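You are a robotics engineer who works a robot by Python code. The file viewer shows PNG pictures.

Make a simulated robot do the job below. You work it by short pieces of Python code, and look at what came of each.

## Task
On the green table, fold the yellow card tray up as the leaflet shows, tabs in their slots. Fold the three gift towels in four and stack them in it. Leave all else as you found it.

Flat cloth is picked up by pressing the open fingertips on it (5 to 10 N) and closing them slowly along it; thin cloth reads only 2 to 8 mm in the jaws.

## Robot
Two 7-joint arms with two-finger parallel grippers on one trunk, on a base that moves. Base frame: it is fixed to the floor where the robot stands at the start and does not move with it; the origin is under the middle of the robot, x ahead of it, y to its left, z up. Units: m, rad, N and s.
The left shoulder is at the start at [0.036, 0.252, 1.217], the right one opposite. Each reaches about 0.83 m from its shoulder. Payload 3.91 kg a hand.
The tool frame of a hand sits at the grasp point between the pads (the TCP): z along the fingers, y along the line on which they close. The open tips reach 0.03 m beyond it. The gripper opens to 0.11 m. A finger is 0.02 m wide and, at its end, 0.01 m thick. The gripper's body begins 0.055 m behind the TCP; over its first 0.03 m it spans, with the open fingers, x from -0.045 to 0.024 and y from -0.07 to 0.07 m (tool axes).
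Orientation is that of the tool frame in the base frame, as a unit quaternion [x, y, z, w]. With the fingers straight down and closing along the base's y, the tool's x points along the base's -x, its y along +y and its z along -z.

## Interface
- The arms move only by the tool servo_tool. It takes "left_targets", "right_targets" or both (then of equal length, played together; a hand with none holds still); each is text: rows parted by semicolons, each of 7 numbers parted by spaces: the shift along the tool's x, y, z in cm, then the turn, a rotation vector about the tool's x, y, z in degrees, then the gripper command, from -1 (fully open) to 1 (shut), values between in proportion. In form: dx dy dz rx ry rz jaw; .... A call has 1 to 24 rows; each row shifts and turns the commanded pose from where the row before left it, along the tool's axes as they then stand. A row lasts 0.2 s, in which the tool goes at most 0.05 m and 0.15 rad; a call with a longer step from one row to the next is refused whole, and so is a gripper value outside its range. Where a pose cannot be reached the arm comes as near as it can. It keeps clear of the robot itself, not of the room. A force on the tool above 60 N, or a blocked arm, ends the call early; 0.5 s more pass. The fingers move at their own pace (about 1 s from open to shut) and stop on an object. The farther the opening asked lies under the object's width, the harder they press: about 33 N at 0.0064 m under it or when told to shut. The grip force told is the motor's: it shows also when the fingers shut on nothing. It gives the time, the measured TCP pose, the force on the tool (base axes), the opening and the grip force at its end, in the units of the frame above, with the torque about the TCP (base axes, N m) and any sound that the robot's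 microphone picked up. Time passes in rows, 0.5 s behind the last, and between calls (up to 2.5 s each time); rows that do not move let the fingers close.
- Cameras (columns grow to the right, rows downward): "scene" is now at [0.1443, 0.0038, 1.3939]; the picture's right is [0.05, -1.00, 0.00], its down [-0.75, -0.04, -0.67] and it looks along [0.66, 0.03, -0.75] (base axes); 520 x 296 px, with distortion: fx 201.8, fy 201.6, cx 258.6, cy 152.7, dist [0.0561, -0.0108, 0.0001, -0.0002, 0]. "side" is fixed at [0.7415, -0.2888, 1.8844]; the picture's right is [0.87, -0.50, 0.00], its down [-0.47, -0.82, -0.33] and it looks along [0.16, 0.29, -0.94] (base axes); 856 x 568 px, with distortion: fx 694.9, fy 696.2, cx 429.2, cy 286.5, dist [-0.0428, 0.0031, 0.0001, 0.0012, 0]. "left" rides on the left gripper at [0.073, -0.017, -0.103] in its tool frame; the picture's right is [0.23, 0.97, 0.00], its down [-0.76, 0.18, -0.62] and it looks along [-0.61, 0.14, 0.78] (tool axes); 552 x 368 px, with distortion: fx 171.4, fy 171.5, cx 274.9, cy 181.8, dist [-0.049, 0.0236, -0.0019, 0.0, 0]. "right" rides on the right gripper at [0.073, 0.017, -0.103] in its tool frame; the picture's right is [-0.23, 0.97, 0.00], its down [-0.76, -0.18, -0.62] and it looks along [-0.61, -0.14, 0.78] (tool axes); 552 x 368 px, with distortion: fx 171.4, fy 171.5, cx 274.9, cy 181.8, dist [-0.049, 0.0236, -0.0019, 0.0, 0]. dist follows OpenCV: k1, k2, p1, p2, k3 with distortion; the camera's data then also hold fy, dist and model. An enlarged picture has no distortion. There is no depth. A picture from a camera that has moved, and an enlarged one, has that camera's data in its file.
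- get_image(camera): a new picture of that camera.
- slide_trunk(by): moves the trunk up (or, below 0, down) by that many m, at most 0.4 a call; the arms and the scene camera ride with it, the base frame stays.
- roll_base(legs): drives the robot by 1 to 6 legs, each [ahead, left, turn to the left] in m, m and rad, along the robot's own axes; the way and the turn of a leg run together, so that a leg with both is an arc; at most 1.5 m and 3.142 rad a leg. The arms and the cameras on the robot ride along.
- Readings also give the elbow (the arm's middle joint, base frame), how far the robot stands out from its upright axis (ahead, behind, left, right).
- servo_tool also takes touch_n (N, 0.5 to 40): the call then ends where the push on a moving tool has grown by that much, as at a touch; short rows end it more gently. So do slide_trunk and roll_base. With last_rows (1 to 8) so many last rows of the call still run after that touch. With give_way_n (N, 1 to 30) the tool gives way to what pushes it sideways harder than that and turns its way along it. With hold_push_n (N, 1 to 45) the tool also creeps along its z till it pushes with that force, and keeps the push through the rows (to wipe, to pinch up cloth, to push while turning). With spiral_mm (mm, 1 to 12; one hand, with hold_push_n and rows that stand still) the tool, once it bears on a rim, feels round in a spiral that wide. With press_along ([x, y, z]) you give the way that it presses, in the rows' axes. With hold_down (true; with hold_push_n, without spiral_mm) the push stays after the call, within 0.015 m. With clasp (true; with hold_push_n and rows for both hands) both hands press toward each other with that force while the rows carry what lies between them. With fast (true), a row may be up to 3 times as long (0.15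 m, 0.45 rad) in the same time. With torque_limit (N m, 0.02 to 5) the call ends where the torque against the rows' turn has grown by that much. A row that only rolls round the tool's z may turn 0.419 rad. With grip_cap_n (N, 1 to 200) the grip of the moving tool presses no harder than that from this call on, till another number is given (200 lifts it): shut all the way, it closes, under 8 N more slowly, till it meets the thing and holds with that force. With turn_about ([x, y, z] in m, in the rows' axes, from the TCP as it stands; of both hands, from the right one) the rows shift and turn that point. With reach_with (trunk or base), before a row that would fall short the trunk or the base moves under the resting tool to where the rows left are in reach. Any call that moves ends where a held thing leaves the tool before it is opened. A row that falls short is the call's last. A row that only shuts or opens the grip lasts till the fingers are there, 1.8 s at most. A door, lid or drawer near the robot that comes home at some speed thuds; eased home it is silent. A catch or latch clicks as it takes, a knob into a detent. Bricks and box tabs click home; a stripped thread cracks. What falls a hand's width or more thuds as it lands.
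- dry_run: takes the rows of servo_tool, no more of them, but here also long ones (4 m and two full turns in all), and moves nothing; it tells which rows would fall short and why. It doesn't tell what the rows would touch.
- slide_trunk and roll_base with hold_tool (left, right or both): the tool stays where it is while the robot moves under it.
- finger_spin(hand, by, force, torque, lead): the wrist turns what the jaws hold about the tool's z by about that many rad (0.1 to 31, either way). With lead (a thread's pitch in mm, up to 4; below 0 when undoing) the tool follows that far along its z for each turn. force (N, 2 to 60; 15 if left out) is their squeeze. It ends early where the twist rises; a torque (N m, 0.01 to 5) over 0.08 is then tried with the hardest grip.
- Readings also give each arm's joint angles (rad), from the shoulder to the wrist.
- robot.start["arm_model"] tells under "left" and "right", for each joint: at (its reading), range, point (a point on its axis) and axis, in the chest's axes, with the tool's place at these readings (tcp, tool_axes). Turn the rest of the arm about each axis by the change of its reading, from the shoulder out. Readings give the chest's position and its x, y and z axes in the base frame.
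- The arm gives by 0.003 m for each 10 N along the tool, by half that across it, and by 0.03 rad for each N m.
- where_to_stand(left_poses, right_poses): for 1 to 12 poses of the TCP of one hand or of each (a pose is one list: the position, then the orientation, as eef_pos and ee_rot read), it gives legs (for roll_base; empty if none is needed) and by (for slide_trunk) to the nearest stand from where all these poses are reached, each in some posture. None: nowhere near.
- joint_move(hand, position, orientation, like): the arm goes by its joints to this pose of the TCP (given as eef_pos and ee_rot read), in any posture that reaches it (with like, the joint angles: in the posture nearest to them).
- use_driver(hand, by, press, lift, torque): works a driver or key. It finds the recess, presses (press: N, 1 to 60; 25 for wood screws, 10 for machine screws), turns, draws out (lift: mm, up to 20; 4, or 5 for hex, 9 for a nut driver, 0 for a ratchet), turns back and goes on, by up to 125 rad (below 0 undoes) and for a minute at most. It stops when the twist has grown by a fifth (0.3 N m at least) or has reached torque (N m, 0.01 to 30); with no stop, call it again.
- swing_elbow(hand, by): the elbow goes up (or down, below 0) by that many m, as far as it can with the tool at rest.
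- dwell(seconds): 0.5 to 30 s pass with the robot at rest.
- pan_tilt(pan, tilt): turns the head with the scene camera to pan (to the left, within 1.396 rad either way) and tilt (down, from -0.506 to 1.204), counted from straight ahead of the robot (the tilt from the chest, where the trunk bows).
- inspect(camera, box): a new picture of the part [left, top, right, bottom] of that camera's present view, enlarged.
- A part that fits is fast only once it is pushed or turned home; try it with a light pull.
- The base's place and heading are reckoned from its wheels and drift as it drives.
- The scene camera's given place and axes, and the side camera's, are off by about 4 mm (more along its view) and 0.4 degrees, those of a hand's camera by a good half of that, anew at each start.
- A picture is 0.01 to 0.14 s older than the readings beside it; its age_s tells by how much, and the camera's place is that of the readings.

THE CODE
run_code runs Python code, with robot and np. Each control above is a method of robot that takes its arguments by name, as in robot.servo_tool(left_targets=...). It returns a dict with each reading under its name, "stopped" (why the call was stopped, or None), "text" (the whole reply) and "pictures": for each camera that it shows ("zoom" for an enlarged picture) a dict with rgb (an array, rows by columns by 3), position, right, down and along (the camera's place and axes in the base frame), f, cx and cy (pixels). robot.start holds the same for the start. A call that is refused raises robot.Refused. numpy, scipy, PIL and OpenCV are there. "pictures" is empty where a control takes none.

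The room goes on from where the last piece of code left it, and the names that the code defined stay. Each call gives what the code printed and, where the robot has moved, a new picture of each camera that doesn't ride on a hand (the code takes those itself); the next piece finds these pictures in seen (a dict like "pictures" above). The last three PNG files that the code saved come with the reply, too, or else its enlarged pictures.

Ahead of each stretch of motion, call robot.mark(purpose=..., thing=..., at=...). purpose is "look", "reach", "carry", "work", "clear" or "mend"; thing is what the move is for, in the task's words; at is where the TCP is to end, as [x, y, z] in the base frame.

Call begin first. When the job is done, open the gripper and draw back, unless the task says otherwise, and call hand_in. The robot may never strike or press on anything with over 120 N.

Request:
begin()

```text
The code runs in /workdir/runs/start0.
time_s: 0.0
left_eef_pos: [0.458, 0.1752, 1.0339]
left_ee_rot: [0.004, 1.0, 0.001, 0.001]
left_wrist_force: [0.0, 0.0, 0.0]
left_ft_torque: [0.0, 0.0, 0.0]
left_opening: 0.11
left_finger_force: 0.0
left_joint angles: [2.021, 0.696, -1.744, 1.871, -1.482, 1.468, -1.991]
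left_elbow: [0.308, 0.443, 1.2539]
right_eef_pos: [0.2801, -0.1062, 0.9909]
right_ee_rot: [0.002, 1.0, -0.002, -0.003]
right_wrist_force: [0.0, 0.0, 0.0]
right_ft_torque: [0.0, 0.0, 0.0]
right_opening: 0.11
right_finger_force: 0.0
right_joint angles: [1.473, 0.559, -1.333, 2.403, 1.367, -1.829, 1.782]
right_elbow: [0.3139, -0.404, 1.1091]
trunk travel left (down, up): [-0.471, 0.043]
robot x, y, heading: [0.0031, -0.0, -0.001]
stands out: [0.51, 0.28, 0.51, 0.47]
chest position: [0.0171, -0.0001, 1.2224]
chest axes: [[0.9565, 0.0, -0.2916], [0.0, 1.0, 0.0], [0.2916, 0.0, 0.9565]]
head pan, tilt: [0.049, 0.843]
at 0 s; pictures: scene, side
```

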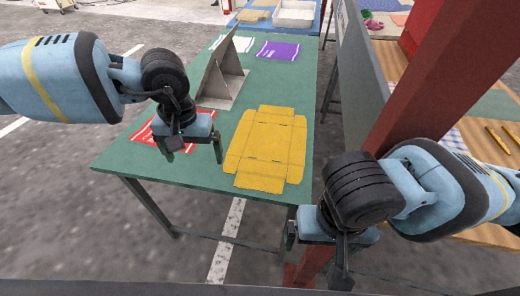

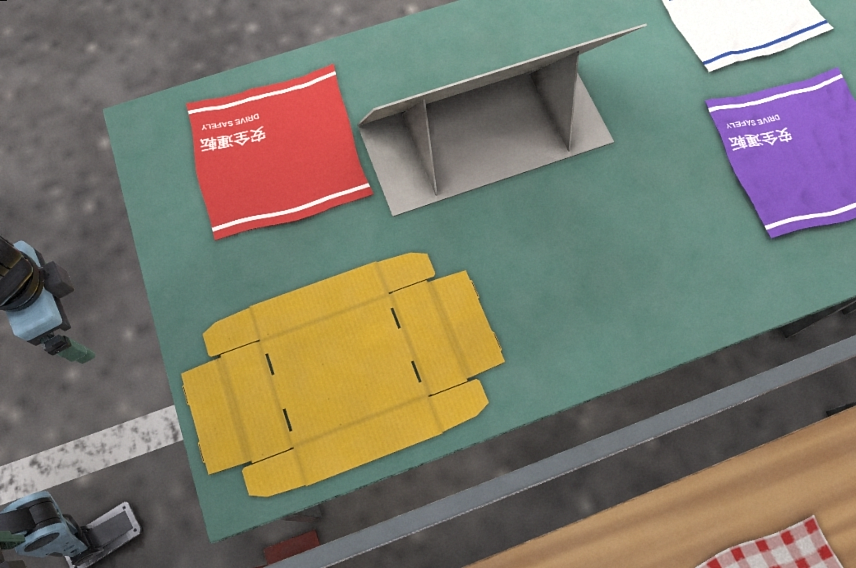

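```python
from PIL import Image
import json
def save(p,name,scale=1):
    im=Image.fromarray(p['rgb'])
    if scale!=1: im=im.resize((int(im.width*scale),int(im.height*scale)),Image.LANCZOS)
    im.save(name)
print(robot.start.keys())
for k,v in robot.start['pictures'].items():
    print(k,{a:b for a,b in v.items() if a!='rgb'})
print(robot.start['arm_model'])
save(robot.start['pictures']['scene'],'scene.png',3)
r=robot.inspect(camera='side',box=[160,230,530,510]); save(r['pictures']['zoom'],'z1.png')
print({a:b for a,b in r['pictures']['zoom'].items() if a!='rgb'}, r['pictures']['zoom']['rgb'].shape)
r=robot.inspect(camera='scene',box=[180,0,340,120]); save(r['pictures']['zoom'],'z2.png')
```

```text
dict_keys(['stopped', 'text', 'time_s', 'left_eef_pos', 'left_ee_rot', 'left_wrist_force', 'left_ft_torque', 'left_opening', 'left_finger_force', 'left_joint angles', 'left_elbow', 'right_eef_pos', 'right_ee_rot', 'right_wrist_force', 'right_ft_torque', 'right_opening', 'right_finger_force', 'right_joint angles', 'right_elbow', 'trunk travel left (down, up)', 'robot x, y, heading', 'stands out', 'chest position', 'chest axes', 'head pan, tilt', 'pictures', 'arm_model'])
scene {'position': array([0.1443, 0.0038, 1.3939]), 'right': array([ 0.0486, -0.9988,  0.    ]), 'down': array([-0.7455, -0.0363, -0.6655]), 'along': array([ 0.6647,  0.0323, -0.7464]), 'f': 201.8, 'cx': 258.6, 'cy': 152.7, 'fy': 201.6, 'dist': array([ 0.0561, -0.0108,  0.0001, -0.0002,  0.    ]), 'model': 'radial', 'age_s': 0.111}
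right {'position': array([ 0.2076, -0.0889,  1.0937]), 'right': array([ 0.23  ,  0.9732, -0.0059]), 'down': array([ 0.7658, -0.1772,  0.6182]), 'along': array([ 0.6005, -0.1468, -0.786 ]), 'f': 171.4, 'cx': 274.9, 'cy': 181.8, 'fy': 171.5, 'dist': array([-0.049 ,  0.0236, -0.0019,  0.    ,  0.    ]), 'model': 'radial', 'age_s': 0.106}
left {'position': array([0.3853, 0.1591, 1.1363]), 'right': array([-0.2198,  0.9756,  0.0013]), 'down': array([0.7621, 0.171 , 0.6244]), 'along': array([ 0.6089,  0.1383, -0.7811]), 'f': 171.4, 'cx': 274.9, 'cy': 181.8, 'fy': 171.5, 'dist': array([-0.049 ,  0.0236, -0.0019,  0.    ,  0.    ]), 'model': 'radial', 'age_s': 0.11}
side {'position': array([ 0.7415, -0.2888,  1.8844]), 'right': array([ 0.8682, -0.4963,  0.    ]), 'down': array([-0.4683, -0.8192, -0.3312]), 'along': array([ 0.1644,  0.2876, -0.9436]), 'f': 694.9, 'cx': 429.2, 'cy': 286.5, 'fy': 696.2, 'dist': array([-0.0428,  0.0031,  0.0001,  0.0012,  0.    ]), 'model': 'radial', 'age_s': 0.123}
{'left': {'at': [2.02074, 0.69708, -1.74411, 1.87082, -1.48144, 1.4673, -1.99072], 'range': [[-1.15192, 2.96706], [-0.40143, 2.56563], [-2.56563, 2.56563], [0.03491, 2.51327], [-2.86234, 2.86234], [-2.00713, 2.00713], [-3.00197, 3.00197]], 'point': [[0.02, 0.182, 0.0], [0.02, 0.252, 0.0], [0.0889, 0.3161, 0.0333], [0.2691, 0.443, 0.1146], [0.3351, 0.3651, 0.1268], [0.421, 0.1747, 0.1301], [0.4371, 0.1749, 0.0775]], 'axis': [[0.0, -1.0, 0.0], [-0.435, 0.0, 0.9005], [-0.6904, -0.6419, -0.3335], [0.3287, 0.1322, -0.9351], [-0.4115, 0.9113, -0.0158], [0.876, 0.4002, 0.2692], [-0.2928, -0.0022, 0.9562]], 'slides': [False, False, False, False, False, False, False], 'tcp': [0.4767, 0.1752, -0.0516], 'tool_axes': [[-0.9561, 0.0082, -0.2928], [0.0071, 1.0, 0.0045], [0.2928, 0.0022, -0.9562]]}, 'right':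 {'at': [1.47323, 0.55885, -1.33291, 2.40279, 1.36659, -1.82963, 1.78233], 'range': [[-1.15192, 2.96706], [-0.40143, 2.56563], [-2.56563, 2.56563], [0.03491, 2.51327], [-2.86234, 2.86234], [-2.00713, 2.00713], [-3.00197, 3.00197]], 'point': [[0.02, -0.182, 0.0], [0.02, -0.252, 0.0], [0.1043, -0.3049, -0.0082], [0.3169, -0.4037, -0.0219], [0.32, -0.3031, -0.0013], [0.265, -0.1053, 0.0374], [0.2807, -0.1055, -0.0154]], 'axis': [[0.0, -1.0, 0.0], [-0.0974, 0.0, -0.9952], [0.8438, -0.5302, -0.0826], [-0.0297, -0.1998, 0.9794], [-0.2631, 0.9468, 0.1852], [0.9383, 0.2064, 0.2776], [0.2845, -0.0037, -0.9587]], 'slides': [False, False, False, False, False, False, False], 'tcp': [0.3191, -0.106, -0.1448], 'tool_axes': [[-0.9587, 0.0037, -0.2845], [0.0046, 1.0, -0.0025], [0.2845, -0.0037, -0.9587]]}}
{'position': array([ 0.7415, -0.2888,  1.8844]), 'right': array([ 0.8682, -0.4963,  0.    ]), 'down': array([-0.4683, -0.8192, -0.3312]), 'along': array([ 0.1644,  0.2876, -0.9436]), 'f': 1397.9, 'cx': 600.4, 'cy': 114.2, 'age_s': 0.123} (569, 856, 3)
at 0 s; pictures: scene.png, z1.png, z2.png
```

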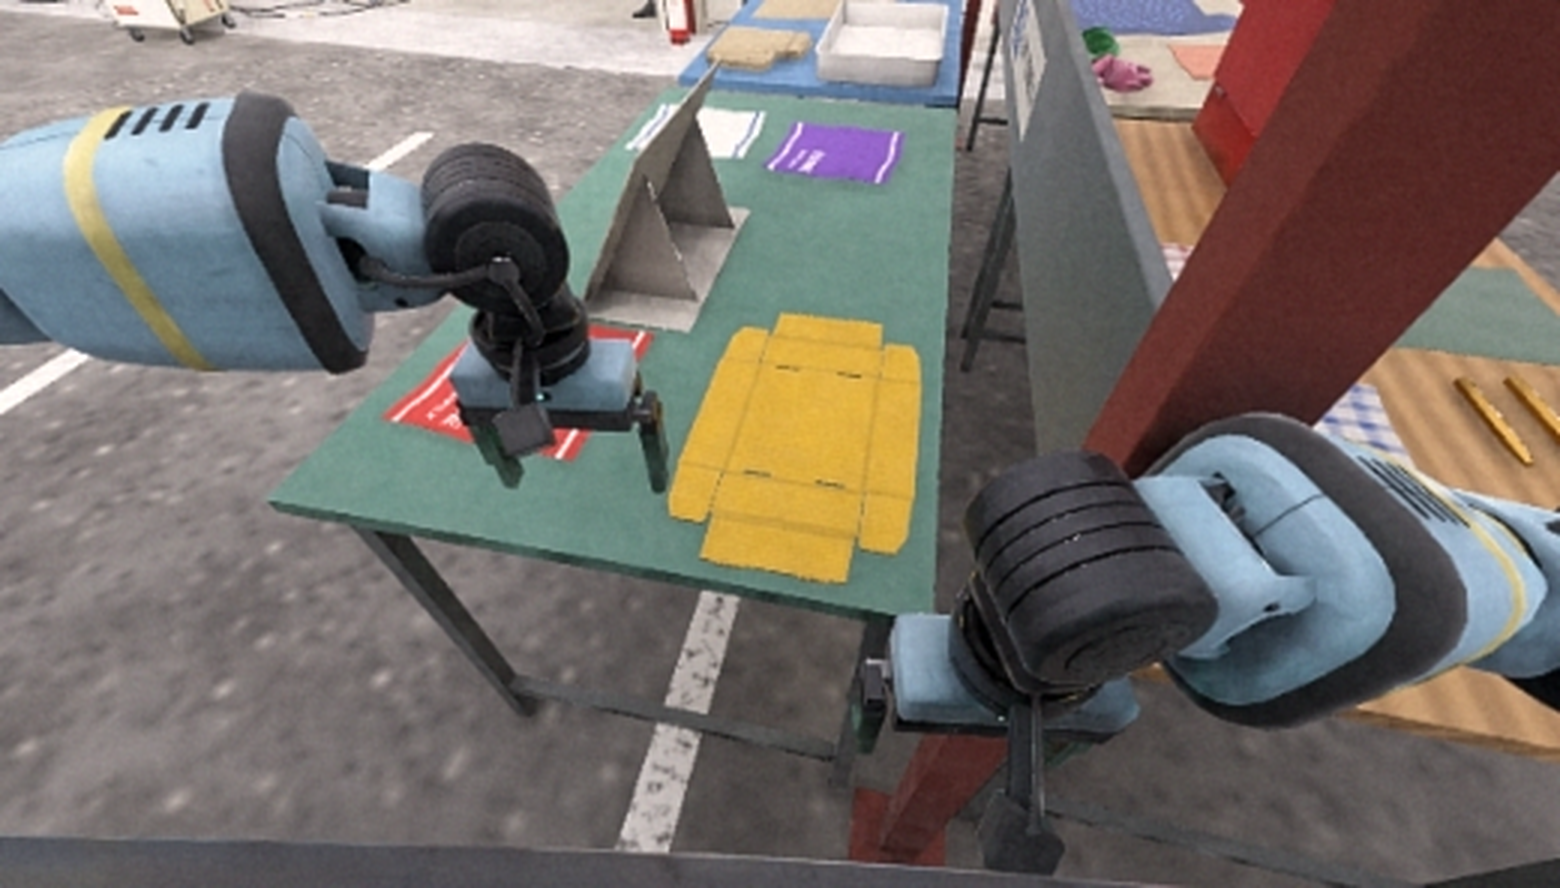

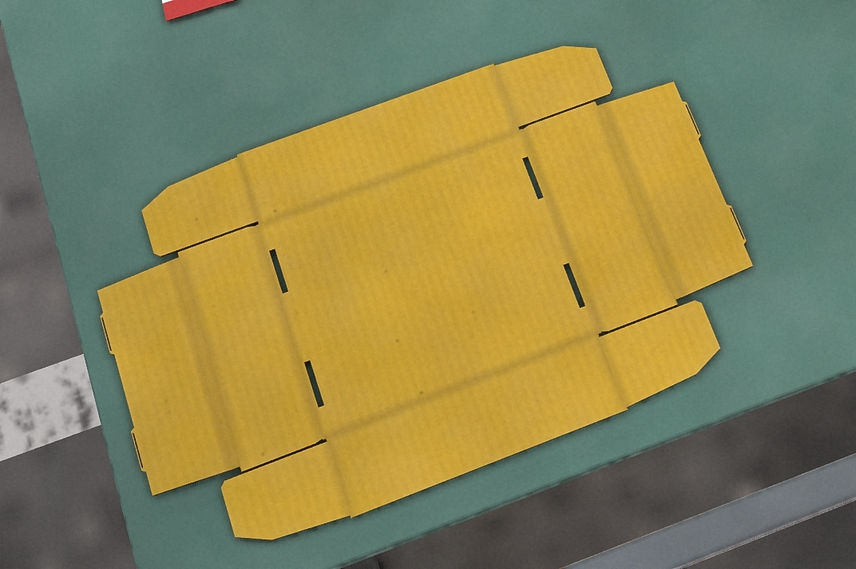

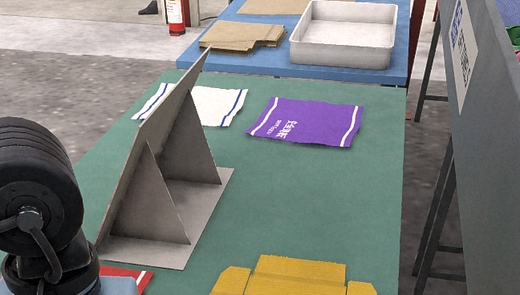

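```python
import cv2
from scipy.spatial.transform import Rotation as Rot
np.set_printoptions(precision=4,suppress=True,linewidth=150)
def ray(p,u,v):
    if 'dist' in p and p['dist'] is not None:
        K=np.array([[p['f'],0,p['cx']],[0,p.get('fy',p['f']),p['cy']],[0,0,1.]])
        xy=cv2.undistortPointsIter(np.array([[[u,v]]],float),K,np.array(p['dist'],float),None,None,(cv2.TERM_CRITERIA_COUNT|cv2.TERM_CRITERIA_EPS,100,1e-9))[0,0]
    else:
        xy=[(u-p['cx'])/p['f'],(v-p['cy'])/p.get('fy',p['f'])]
    d=xy[0]*np.array(p['right'])+xy[1]*np.array(p['down'])+np.array(p['along'])
    return np.array(p['position']),d/np.linalg.norm(d)
def onz(p,u,v,z):
    o,d=ray(p,u,v); return o+d*(z-o[2])/d[2]
def tri(*obs):
    A=np.zeros((3,3));b=np.zeros(3);rs=[]
    for p,u,v in obs:
        o,d=ray(p,u,v);M=np.eye(3)-np.outer(d,d);A+=M;b+=M@o;rs.append((o,M))
    x=np.linalg.solve(A,b)
    return x,[round(float(np.linalg.norm(M@(x-o))),4) for o,M in rs]
def proj(p,X):
    X=np.atleast_2d(np.array(X,float))-np.array(p['position'])
    c=np.stack([X@np.array(p['right']),X@np.array(p['down']),X@np.array(p['along'])],1)
    K=np.array([[p['f'],0,p['cx']],[0,p.get('fy',p['f']),p['cy']],[0,0,1.]])
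    D=np.array(p['dist'],float) if p.get('dist') is not None else np.zeros(5)
    return cv2.projectPoints(c,np.zeros(3),np.zeros(3),K,D)[0][:,0]
S0=robot.start['pictures']['side'];C0=robot.start['pictures']['scene']
zs=robot.inspect(camera='side',box=[160,230,530,510])['pictures']['zoom']
zc=robot.inspect(camera='scene',box=[190,95,340,205])['pictures']['zoom']
save(zc,'z2.png',2)
print(tri((S0,104,109),(C0,270/3,500/3)))
print(tri((S0,212,541),(C0,935/3,613/3)))
save(robot.start['pictures']['left'],'l.png',2);save(robot.start['pictures']['right'],'r.png',2)
```

```text
(array([0.5811, 0.642 , 0.7944]), [0.0022, 0.0022])
(array([ 0.4557, -0.1468,  0.8103]), [0.0011, 0.0011])
at 0 s; pictures: z2.png, l.png, r.png
```

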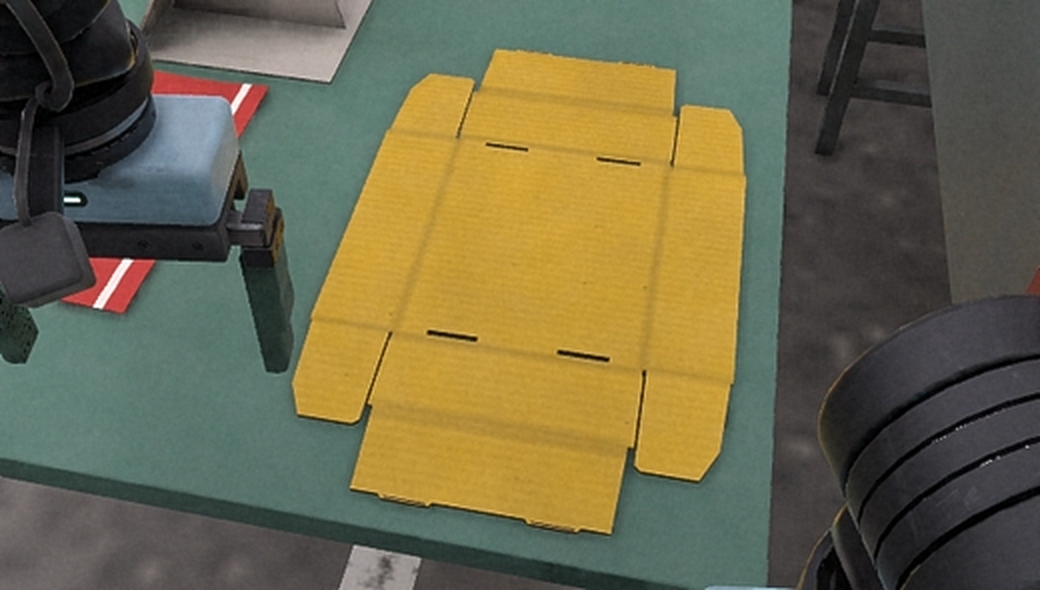

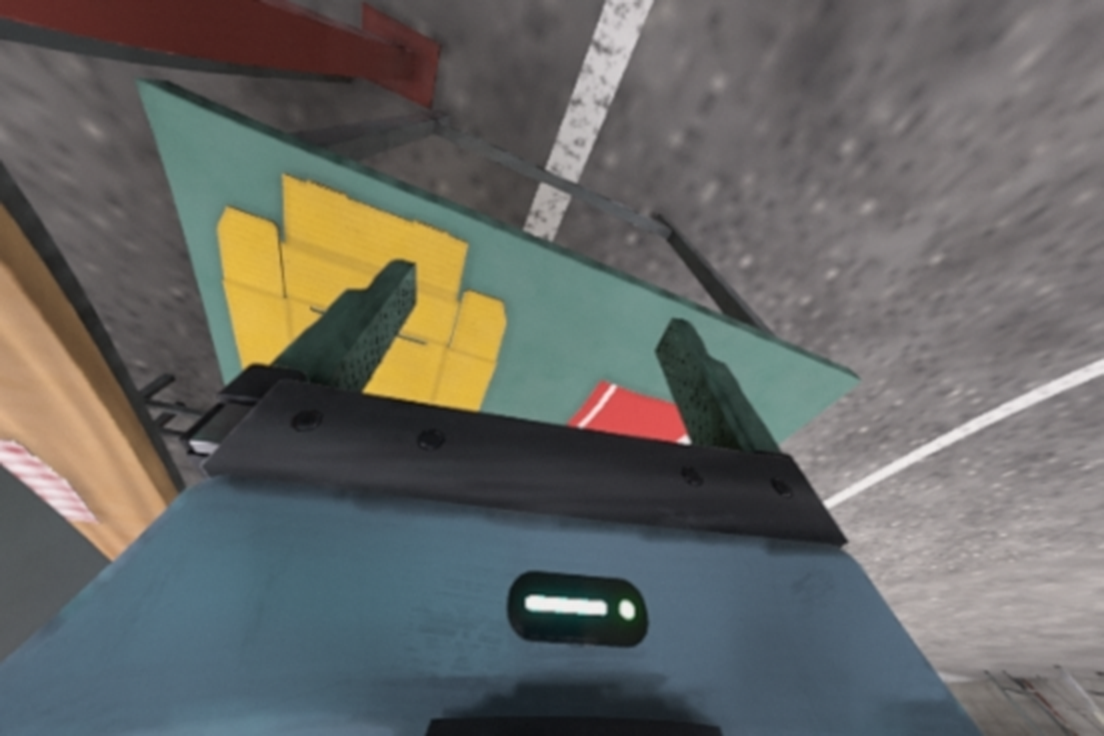

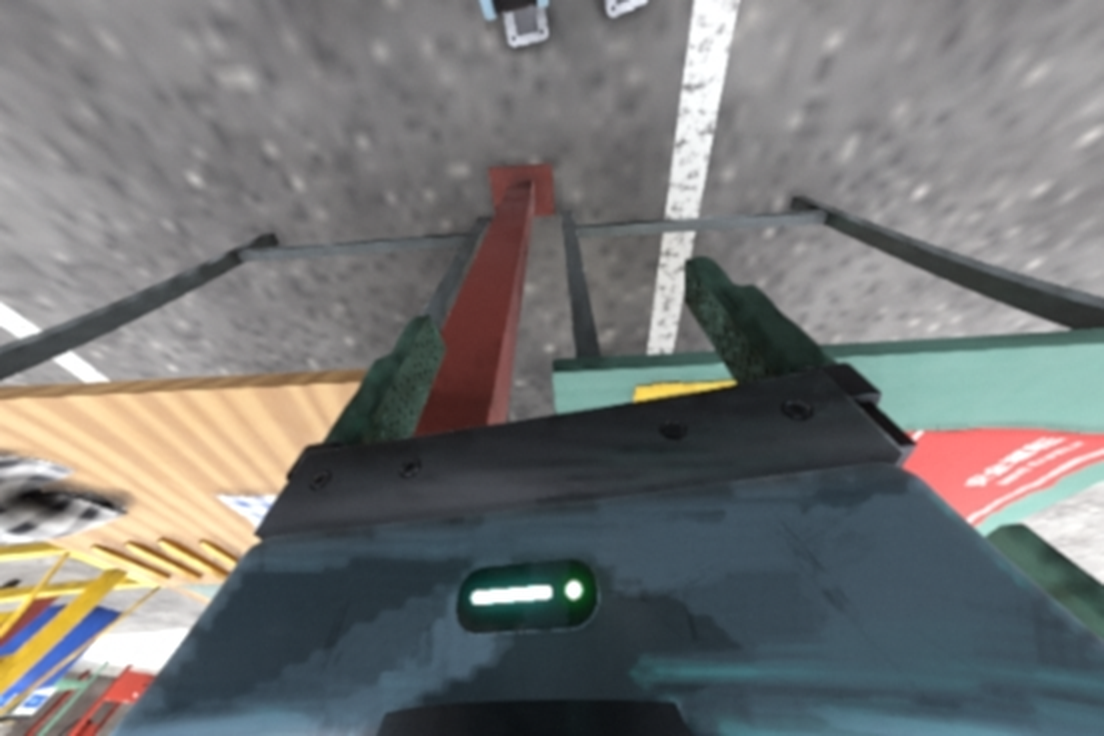

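```python
zs=robot.inspect(camera='side',box=[160,230,530,510])['pictures']['zoom']
pairs={'slotNL_a':((272,249),(427,333)),'slotNL_b':((285,292),(477,339)),'slotNR_a':((307,361),(558,352)),'slotNR_b':((321,406),(609,359)),
'slotFL_a':((526,157),(486,145)),'slotFL_b':((540,198),(528,149)),'slotFR_a':((566,264),(597,159)),'slotFR_b':((582,307),(640,163)),
'nearinnerL':((97,291),(350,489)),'nearinnerR':((153,495),(612,533)),'farinnerL':((675,82),(495,50)),'farinnerR':((752,265),(676,70))}
for k,(a,b) in pairs.items():
    print(k,tri((zs,*a),(zc,b[0]/2,b[1]/2)))
for n,pts in {'table':[(104,109),(212,541),(457,0),(856,297)],'red':[(186,102),(334,65),(372,194),(215,239)],'purple':[(706,99),(838,68),(771,237)],'white':[(708,71),(832,29),(664,0)],'stand':[(360,126),(393,215),(613,141)]}.items():
    print(n,[onz(S0,*p,0.80)[:2] for p in pts])
print('stand top',tri((S0,647,26),(C0,718/3,62/3)))
print('stand top',tri((S0,372,110),(C0,640/3,160/3)))
print('far table corners',onz(C0,668/3,88/3,.8),onz(C0,955/3,110/3,.8))
R0=robot.start['pictures']['right'];L0=robot.start['pictures']['left']
print('pillar base',[onz(R0,u/2,v/2,0) for u,v in [(490,168),(552,165),(553,213)]])
```

```text
slotNL_a (array([0.6473, 0.0712, 0.802 ]), [0.0008, 0.0008])
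slotNL_b (array([0.6416, 0.0347, 0.8039]), [0.0003, 0.0003])
slotNR_a (array([ 0.6329, -0.0227,  0.8034]), [0.0005, 0.0005])
slotNR_b (array([ 0.6275, -0.0587,  0.8042]), [0.0, 0.0])
slotFL_a (array([0.8594, 0.0391, 0.8003]), [0.0005, 0.0005])
slotFL_b (array([0.8524, 0.003 , 0.803 ]), [0.0, 0.0])
slotFR_a (array([ 0.8441, -0.0545,  0.8016]), [0.0002, 0.0002])
slotFR_b (array([ 0.8382, -0.0904,  0.8034]), [0.0005, 0.0005])
nearinnerL (array([0.5139, 0.1085, 0.8035]), [0.0005, 0.0005])
nearinnerR (array([ 0.4896, -0.0562,  0.8048]), [0.0006, 0.0006])
farinnerL (array([0.9987, 0.0365, 0.7983]), [0.0004, 0.0004])
farinnerR (array([ 0.9714, -0.1284,  0.8017]), [0.0004, 0.0004])
table [array([0.5814, 0.64  ]), array([ 0.4535, -0.1445]), array([1.2705, 0.528 ]), array([ 1.5394, -0.3277])]
red [array([0.7197, 0.5764]), array([0.9933, 0.5114]), array([0.9285, 0.2386]), array([0.6561, 0.2972])]
purple [array([1.5551, 0.1062]), array([1.8204, 0.0379]), array([ 1.4829, -0.1707])]
white [array([1.5967, 0.1537]), array([1.8718, 0.1132]), array([1.6241, 0.3292])]
stand [array([0.974 , 0.3699]), array([0.9409, 0.1853]), array([1.3534, 0.1179])]
stand top (array([1.3711, 0.1627, 1.0484]), [0.0017, 0.0017])
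stand top (array([0.9434, 0.2199, 1.063 ]), [0.0039, 0.0039])
far table corners [2.0318 0.3944 0.8   ] [ 1.9037 -0.3755  0.8   ]
pillar base [array([ 0.3208, -0.2963,  0.    ]), array([ 0.3541, -0.1239,  0.    ]), array([ 0.4806, -0.1502,  0.    ])]
at 0 s; pictures: 006_zoom.png
```

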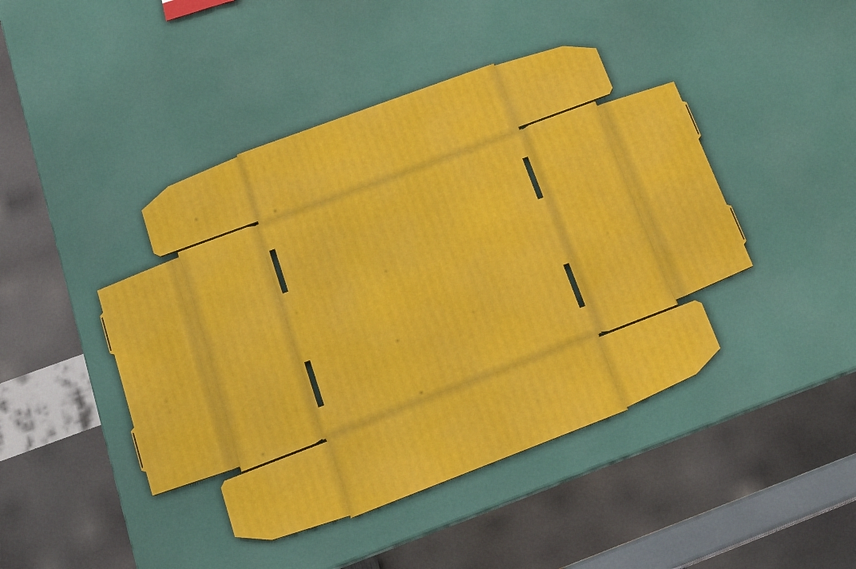

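```python
z=robot.inspect(camera='side',box=[170,380,313,510])['pictures']['zoom'];save(z,'a.png',1.5)
z=robot.inspect(camera='scene',box=[215,150,305,200])['pictures']['zoom'];save(z,'b.png',2.5)
z=robot.inspect(camera='left',box=[100,70,270,200])['pictures']['zoom'];save(z,'c.png',2.5)
```

```text
at 0 s; pictures: a.png, b.png, c.png
```

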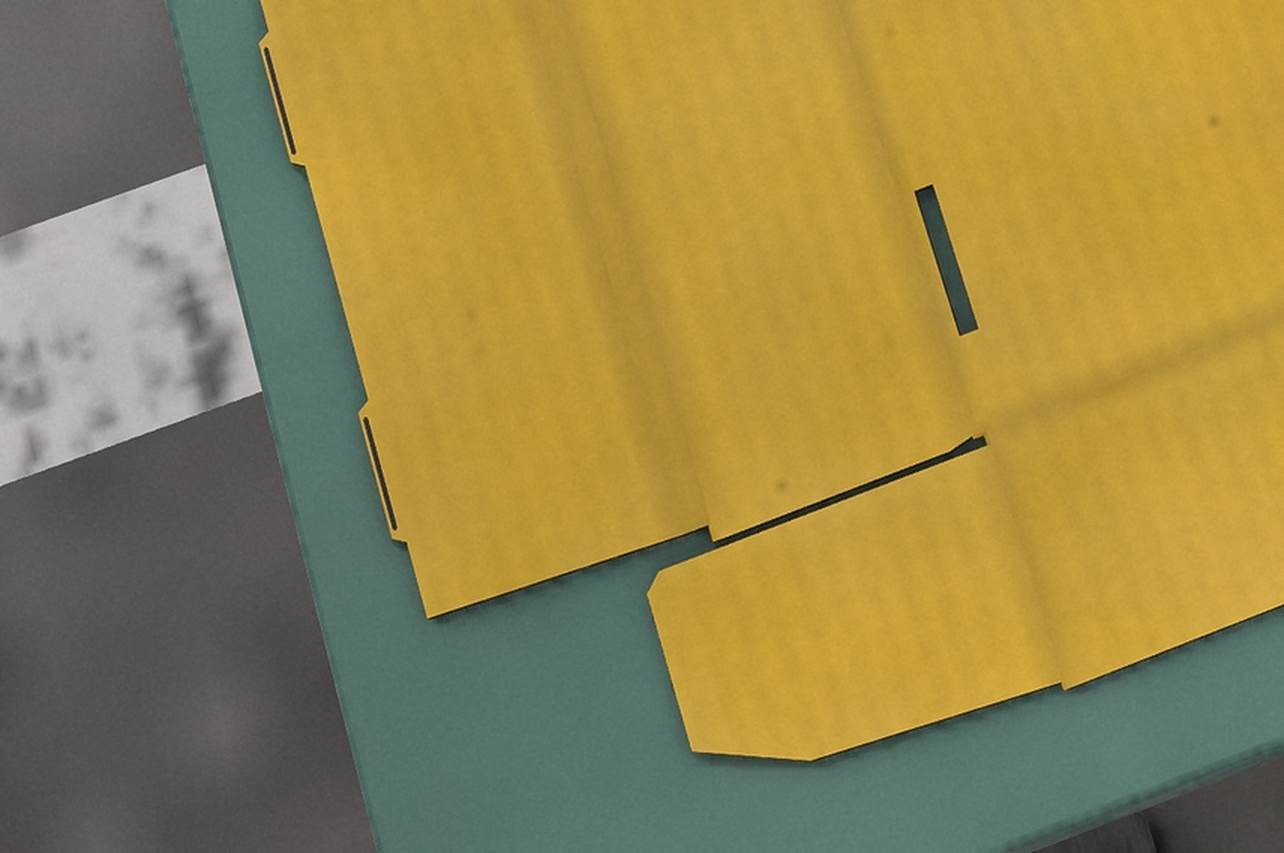

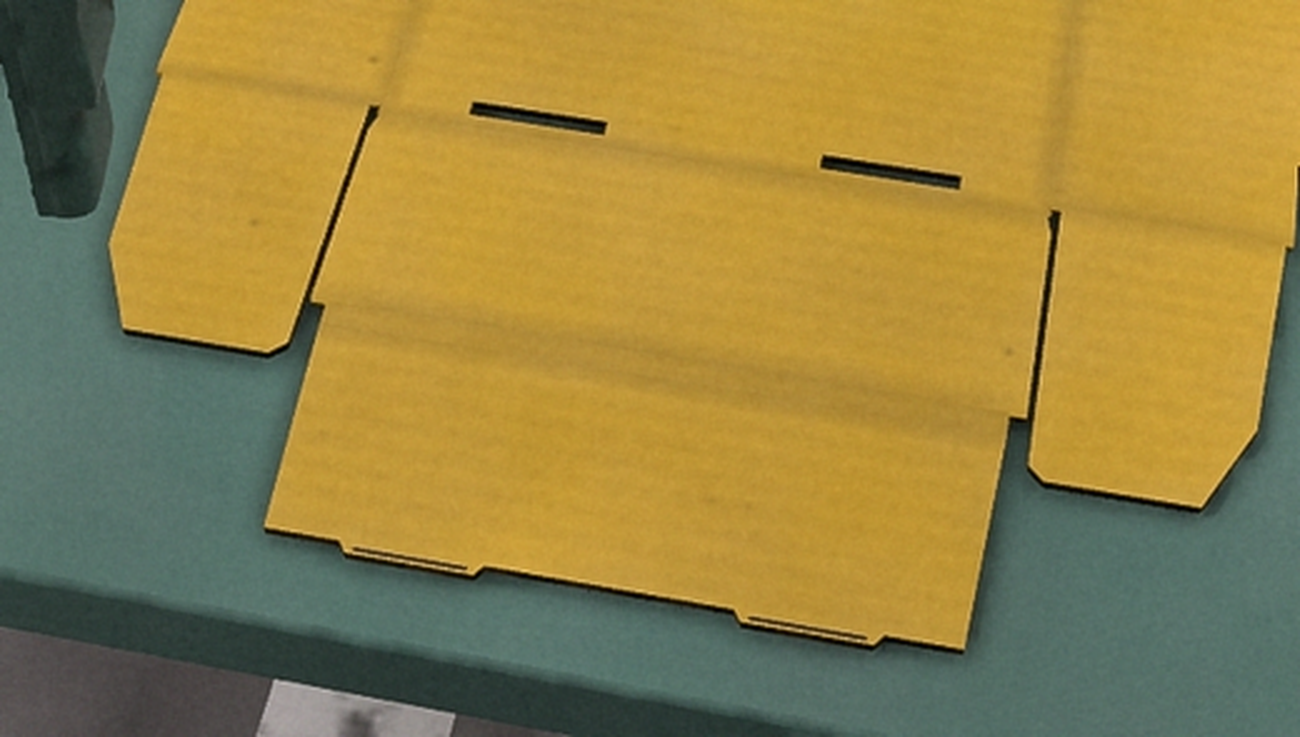

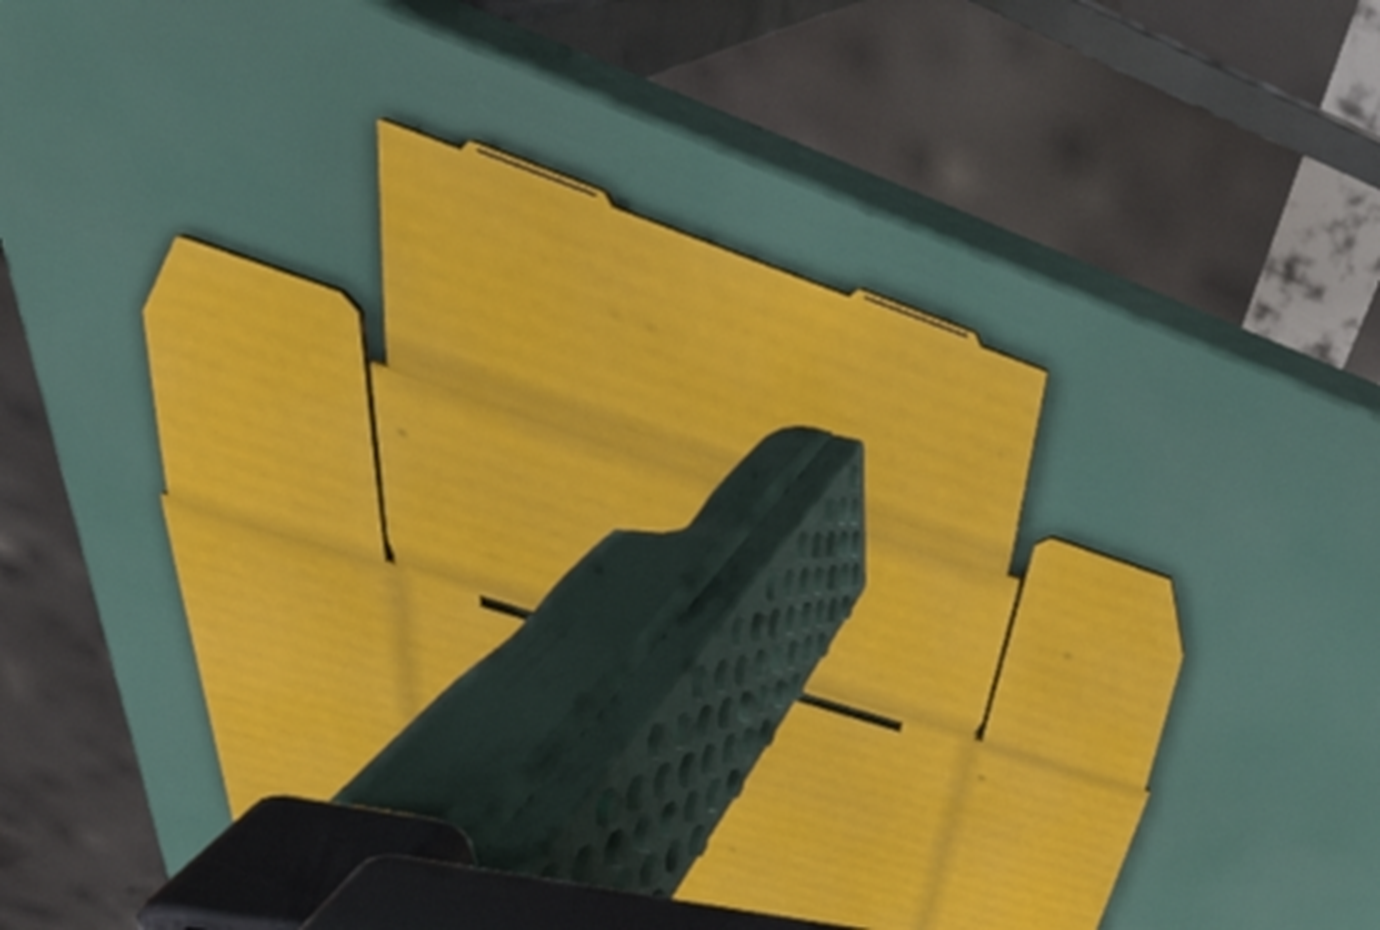

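```python
O=np.array([0.4535,-0.1445]);TH=np.arctan2(-0.161,0.987)
eu=np.array([np.cos(TH),np.sin(TH)]);ev=np.array([-eu[1],eu[0]])
def toT(p): d=np.array(p[:2])-O; return np.array([d@eu,d@ev])
def fromT(u,v): return O+u*eu+v*ev
def ortho(p,c,ang,w,h,z,res=0.0005):
    ex=np.array([np.cos(ang),np.sin(ang)]);ey=np.array([-ex[1],ex[0]])
    xs=np.arange(-w/2,w/2,res);ys=np.arange(h/2,-h/2,-res)
    X,Y=np.meshgrid(xs,ys)
    P=np.stack([c[0]+X*ex[0]+Y*ey[0],c[1]+X*ex[1]+Y*ey[1],np.full_like(X,z)],-1).reshape(-1,3)
    uv=proj2(p,P).reshape(X.shape+(2,)).astype(np.float32)
    return cv2.remap(p['rgb'],uv[...,0],uv[...,1],cv2.INTER_CUBIC)
def proj2(p,X):
    X=np.atleast_2d(np.array(X,float))-np.array(p['position'])
    x=X@np.array(p['right']);y=X@np.array(p['down']);z=X@np.array(p['along']);x=x/z;y=y/z
    if p.get('dist') is not None:
        k1,k2,p1,p2,k3=p['dist'];r2=x*x+y*y;g=1+k1*r2+k2*r2*r2+k3*r2**3
        x,y=x*g+2*p1*x*y+p2*(r2+2*x*x),y*g+p1*(r2+2*y*y)+2*p2*x*y
    return np.stack([p['f']*x+p['cx'],p.get('fy',p['f'])*y+p['cy']],1)
sl=np.array([onz(zs,*pairs[k][0],0.802)[:2] for k in pairs if k.startswith('slot')])
Bc=sl.mean(0);d=sl[4:].mean(0)-sl[:4].mean(0);Ba=np.arctan2(d[1],d[0]);print(Bc,toT(Bc),np.degrees(Ba),np.degrees(TH),np.linalg.norm(d))
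im=ortho(zs,Bc,Ba,0.56,0.36,0.802,0.0004);Image.fromarray(im).save('a.png')
z=robot.inspect(camera='right',box=[200,0,400,133])['pictures']['zoom'];save(z,'b.png',2);zr=z
print(robot.dry_run(left_targets='-10 0 10 0 0 0 -1; -10 0 5 0 0 0 -1; -10 0 0 0 0 0 -1')['text'])
print(robot.dry_run(left_targets='-10 0 10 0 0 0 -1'))
print(robot.where_to_stand(left_poses=[[0.95,0.0,0.83,0,1,0,0]]))
```

```text
[ 0.7429 -0.0094] [0.2639 0.1799] -8.760977640615735 -9.264523985132985 0.2137441514142914
left hand would fall short: row 3 (row 3: the arm is stretched; short by 0.1 m and 0.0 rad; no clear posture reaches the last pose from here; it does with the base 0.1 m ahead and 0.0 to the left and the trunk moved by -0.15; with reach_with the robot looks for a place from which the rows are in reach)
{'stopped': None, 'text': 'every row is in reach', 'every row is in reach': '', 'pictures': {}}
{'stopped': None, 'text': 'legs: [[0.225, 0.075, 0.0], [0.0, 0.0, -1.047]]\nby: -0.1', 'legs': [[0.225, 0.075, 0.0], [0.0, 0.0, -1.047]], 'by': -0.1, 'pictures': {}}
at 0 s; pictures: scene, side, a.png, b.png
```

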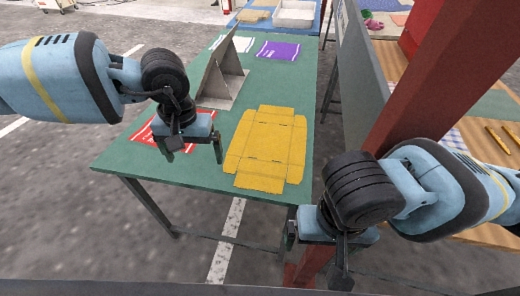

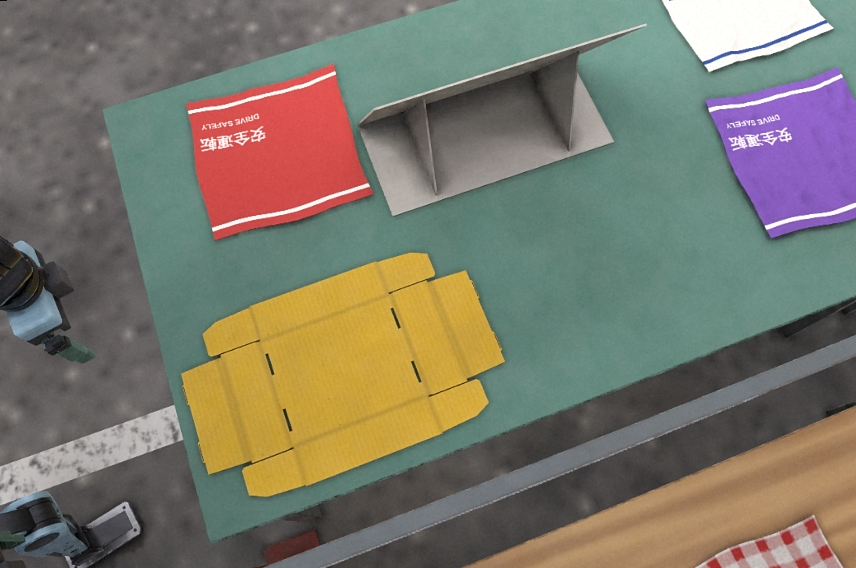

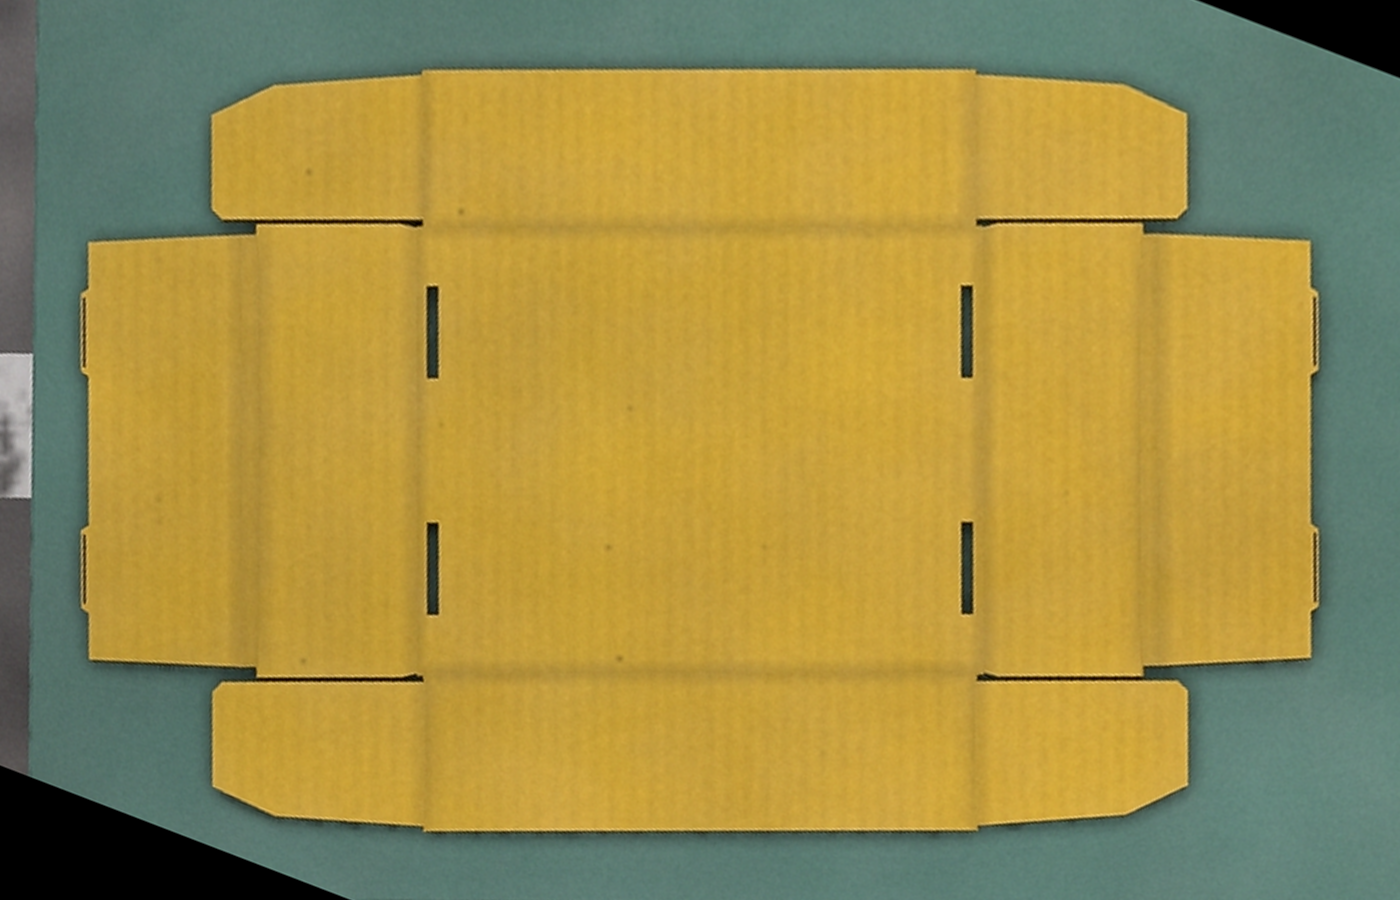

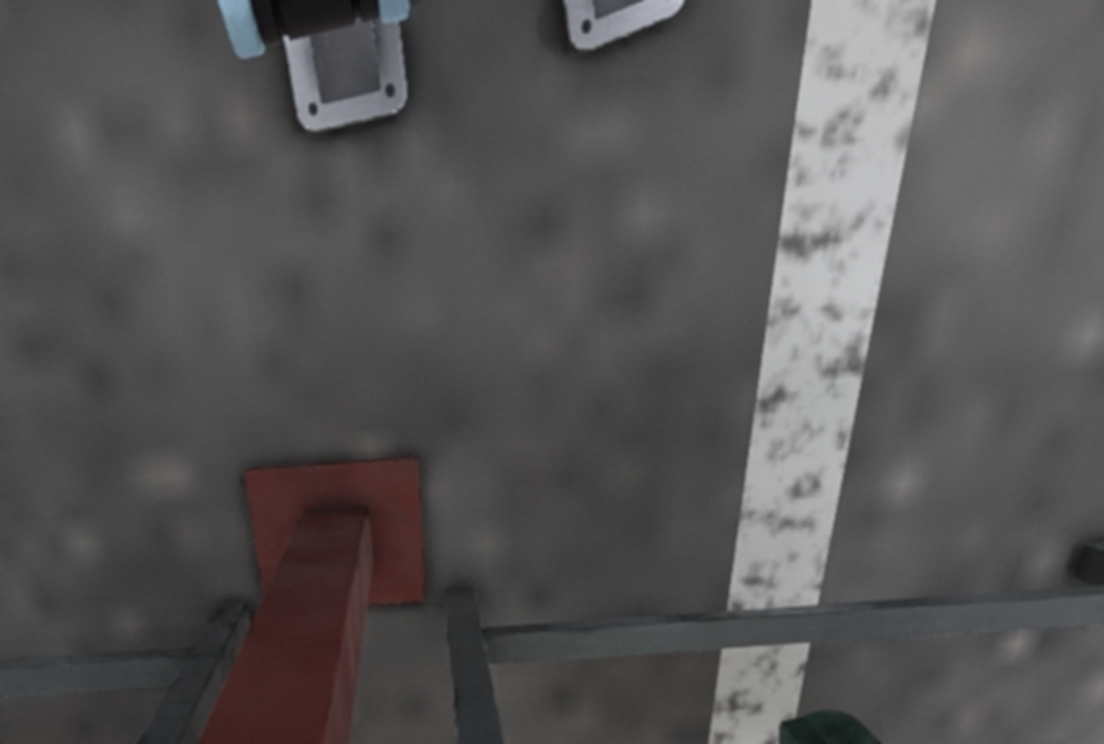

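```python
print('toes',[onz(zr,u/2,v/2,0.01) for u,v in [(305,130),(405,112),(580,50),(683,15)]])
print('pillar foot',[toT(onz(zr,u/2,v/2,0.01)) for u,v in [(305,508),(368,508)]])
print('legs',[toT(onz(zr,u/2,v/2,0.0)) for u,v in [(445,590),(475,590),(1085,545)]])
# partition top edge from the side and scene pictures
def plane(p,a,b):
    o,d1=ray(p,*a);_,d2=ray(p,*b);n=np.cross(d1,d2);return o,n/np.linalg.norm(n)
o,n=plane(S0,(270,566),(856,336))
for uv in [(1040/3,0),(1160/3,300/3)]:
    oo,d=ray(C0,*uv);t=(o-oo)@n/(d@n);P=oo+t*d;print('partition top',toT(P),P[2])
for uv in [(1085/3,440/3),(1335/3,0),(1560/3,165/3)]:
    oo,d=ray(C0,*uv);print([ (toT(oo+t*d).round(3),round((oo+t*d)[2],2)) for t in (0.3,0.4,0.5)])
print(toT([0,0]),toT([0.458,0.175]),toT([0.28,-0.106]),toT([0.3139,-0.404]))
AM=robot.start['arm_model']
def fk(h,q,chest=None,axes=None):
    m=AM[h];R=np.eye(3);t=np.zeros(3);pts=[]
    for i in range(7):
        p=np.array(m['point'][i]);a=np.array(m['axis'][i]);a=a/np.linalg.norm(a)
        pts.append(R@p+t)
        Ri=Rot.from_rotvec(a*(q[i]-m['at'][i])).as_matrix()
        t=R@(p-Ri@p)+t;R=R@Ri
    tcp=R@np.array(m['tcp'])+t;Rt=R@np.array(m['tool_axes']).T
    if chest is not None:
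        A=np.array(axes).T
        return A@tcp+chest,A@Rt,np.array(pts)@A.T+chest
    return tcp,Rt,np.array(pts)
st=robot.start
for h in('left','right'): print(fk(h,st[h+'_joint angles'],np.array(st['chest position']),st['chest axes']))
```

```text
toes [array([ 0.0893, -0.162 ,  0.01  ]), array([ 0.0982, -0.0762,  0.01  ]), array([0.0955, 0.0724, 0.01  ]), array([0.0949, 0.1557, 0.01  ])]
pillar foot [array([-0.0697, -0.1169]), array([-0.0651, -0.051 ])]
legs [array([0.0237, 0.0256]), array([0.026 , 0.0588]), array([0.0256, 0.7151])]
partition top [ 1.0288 -0.0737] 1.117781928817526
partition top [ 0.0558 -0.0738] 1.1645376327958026
[(array([-0.121,  0.003]), np.float64(1.2)), (array([-0.051, -0.028]), np.float64(1.13)), (array([ 0.018, -0.059]), np.float64(1.07))]
[(array([-0.059, -0.024]), np.float64(1.34)), (array([ 0.03 , -0.064]), np.float64(1.32)), (array([ 0.12 , -0.104]), np.float64(1.31))]
[(array([-0.103, -0.083]), np.float64(1.31)), (array([-0.027, -0.143]), np.float64(1.29)), (array([ 0.048, -0.203]), np.float64(1.26))]
[-0.4708  0.0696] [-0.047   0.3161] [-0.1774  0.0101] [-0.096  -0.2786]
(array([0.458 , 0.1748, 1.0342]), array([[-0.9999,  0.0097,  0.0018],
       [ 0.0098,  1.    ,  0.0032],
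       [-0.0018,  0.0032, -1.    ]]), array([[0.0362, 0.1819, 1.2166],
       [0.0362, 0.2519, 1.2166],
       [0.1119, 0.3159, 1.2284],
       [0.3081, 0.4426, 1.2537],
       [0.3747, 0.3646, 1.2461],
       [0.4576, 0.1741, 1.2242],
       [0.4577, 0.1744, 1.1692]]))
(array([ 0.2799, -0.1061,  0.9908]), array([[-1.    ,  0.0032, -0.0082],
       [ 0.0032,  1.    , -0.0032],
       [ 0.0082, -0.0033, -1.    ]]), array([[ 0.0362, -0.1821,  1.2166],
       [ 0.0362, -0.2521,  1.2166],
       [ 0.1145, -0.305 ,  1.1841],
       [ 0.3138, -0.4038,  1.109 ],
       [ 0.3227, -0.3032,  1.1278],
       [ 0.2814, -0.1054,  1.1808],
       [ 0.281 , -0.1056,  1.1257]]))
at 0 s; pictures: none, as the robot has not moved
```

```python
def R2(a): return np.array([[np.cos(a),-np.sin(a)],[np.sin(a),np.cos(a)]])
def leg_pose(p,leg,s=1.0,arc=True):
    a,l,t=leg
    if arc and abs(t)>1e-6:
        d=R2(t*s/2)@np.array([a,l])*s*np.sinc(t*s/2/np.pi)
    else: d=np.array([a,l])*s
    return np.array([*(p[:2]+R2(p[2])@d),p[2]+t*s])
def leg_to(p,q):
    t=q[2]-p[2];d=R2(-p[2]-t/2)@(np.array(q[:2])-p[:2])/np.sinc(t/2/np.pi);return [float(d[0]),float(d[1]),float(t)]
def pillar_d(P):
    u,v=toT(P);return np.hypot(max(-0.072-u,0,u-0.0),max(-0.12-v,0,v+0.048))
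_,_,pr=fk('right',st['right_joint angles'],np.array(st['chest position']),st['chest axes'])
arm=np.concatenate([np.linspace(pr[1],pr[3],8),np.linspace(pr[3],pr[5],8)])[:,:2]
p0=np.array([0.003,0,0.]);goal=np.array([*fromT(-0.38,0.88),TH-np.radians(22)])
l1=[-0.05,0.2,-0.33];p1=leg_pose(p0,l1);l2=leg_to(p1,goal);print(l1,l2,goal)
for arc in(True,False):
    out=[]
    for s in np.linspace(0,1,6):
        p=leg_pose(p0,l1,s,arc);out.append(min(pillar_d(p[:2]+R2(p[2])@a) for a in arm))
    pa=p
    for s in np.linspace(0,1,6):
        p=leg_pose(pa,l2,s,arc);out.append(min(pillar_d(p[:2]+R2(p[2])@a) for a in arm))
    print(np.round(out,3),toT(p),toT(p[:2]+R2(p[2])@np.array([0.458,0.175])))
```

```text
[-0.05, 0.2, -0.33] [-0.03474538482347754, 0.6260860314301617, -0.21566888260930922] [ 0.2201  0.7852 -0.5457]
[0.065 0.088 0.115 0.142 0.17  0.196 0.196 0.203 0.225 0.287 0.372 0.467] [-0.38  0.88] [0.1102 0.8707]
[0.065 0.089 0.121 0.154 0.191 0.227 0.227 0.237 0.262 0.325 0.413 0.513] [-0.4788  0.8825] [0.0114 0.8732]
at 0 s; pictures: none, as the robot has not moved
```

```python
robot.mark(purpose='look',thing='leaflet',at=[*[float(x) for x in fromT(0.11,0.87)],1.034])
r=robot.roll_base(legs=[l1,l2]);print(r['text']);last=r
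C=robot.get_image(camera='scene')['pictures']['scene']
cs=[[*fromT(u,v),z] for u,v,z in [(0.431,0.592,0.8),(0.85,0.592,0.8),(0.85,0.44,1.06),(0.431,0.44,1.06)]]
uv=proj2(C,cs);print(uv)
box=[int(uv[:,0].min()-5),int(uv[:,1].min()-5),int(uv[:,0].max()+5),int(uv[:,1].max()+5)]
zl=robot.inspect(camera='scene',box=box)['pictures']['zoom'];save(zl,'a.png',3)
```

```text
time_s: 8.3
left_eef_pos: [0.6977, 0.7068, 1.0341]
left_ee_rot: [0.272, 0.962, 0.001, 0.001]
left_wrist_force: [0.3, 0.1, 0.1]
left_ft_torque: [0.0, 0.05, 0.0]
left_opening: 0.11
left_finger_force: 0.1
left_joint angles: [2.021, 0.696, -1.744, 1.871, -1.482, 1.468, -1.991]
left_elbow: [0.707, 1.0129, 1.2542]
right_eef_pos: [0.4007, 0.5578, 0.9909]
right_ee_rot: [0.27, 0.963, -0.001, -0.004]
right_wrist_force: [-0.2, 0.4, -0.1]
right_ft_torque: [-0.06, -0.04, -0.01]
right_opening: 0.11
right_finger_force: 0.0
right_joint angles: [1.473, 0.559, -1.333, 2.403, 1.367, -1.829, 1.782]
right_elbow: [0.276, 0.2848, 1.109]
trunk travel left (down, up): [-0.471, 0.043]
robot x, y, heading: [0.2193, 0.7934, -0.542]
stands out: [0.51, 0.28, 0.51, 0.47]
chest position: [0.23, 0.7843, 1.2225]
chest axes: [[0.8195, -0.4935, -0.2916], [0.5158, 0.8567, -0.0003], [0.2499, -0.1502, 0.9566]]
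head pan, tilt: [0.049, 0.843]
[[260.7084 120.9939]
 [236.9097  77.3125]
 [262.0036  22.3901]
 [299.6597  57.7218]]
at 8 s; pictures: scene, side, a.png
```

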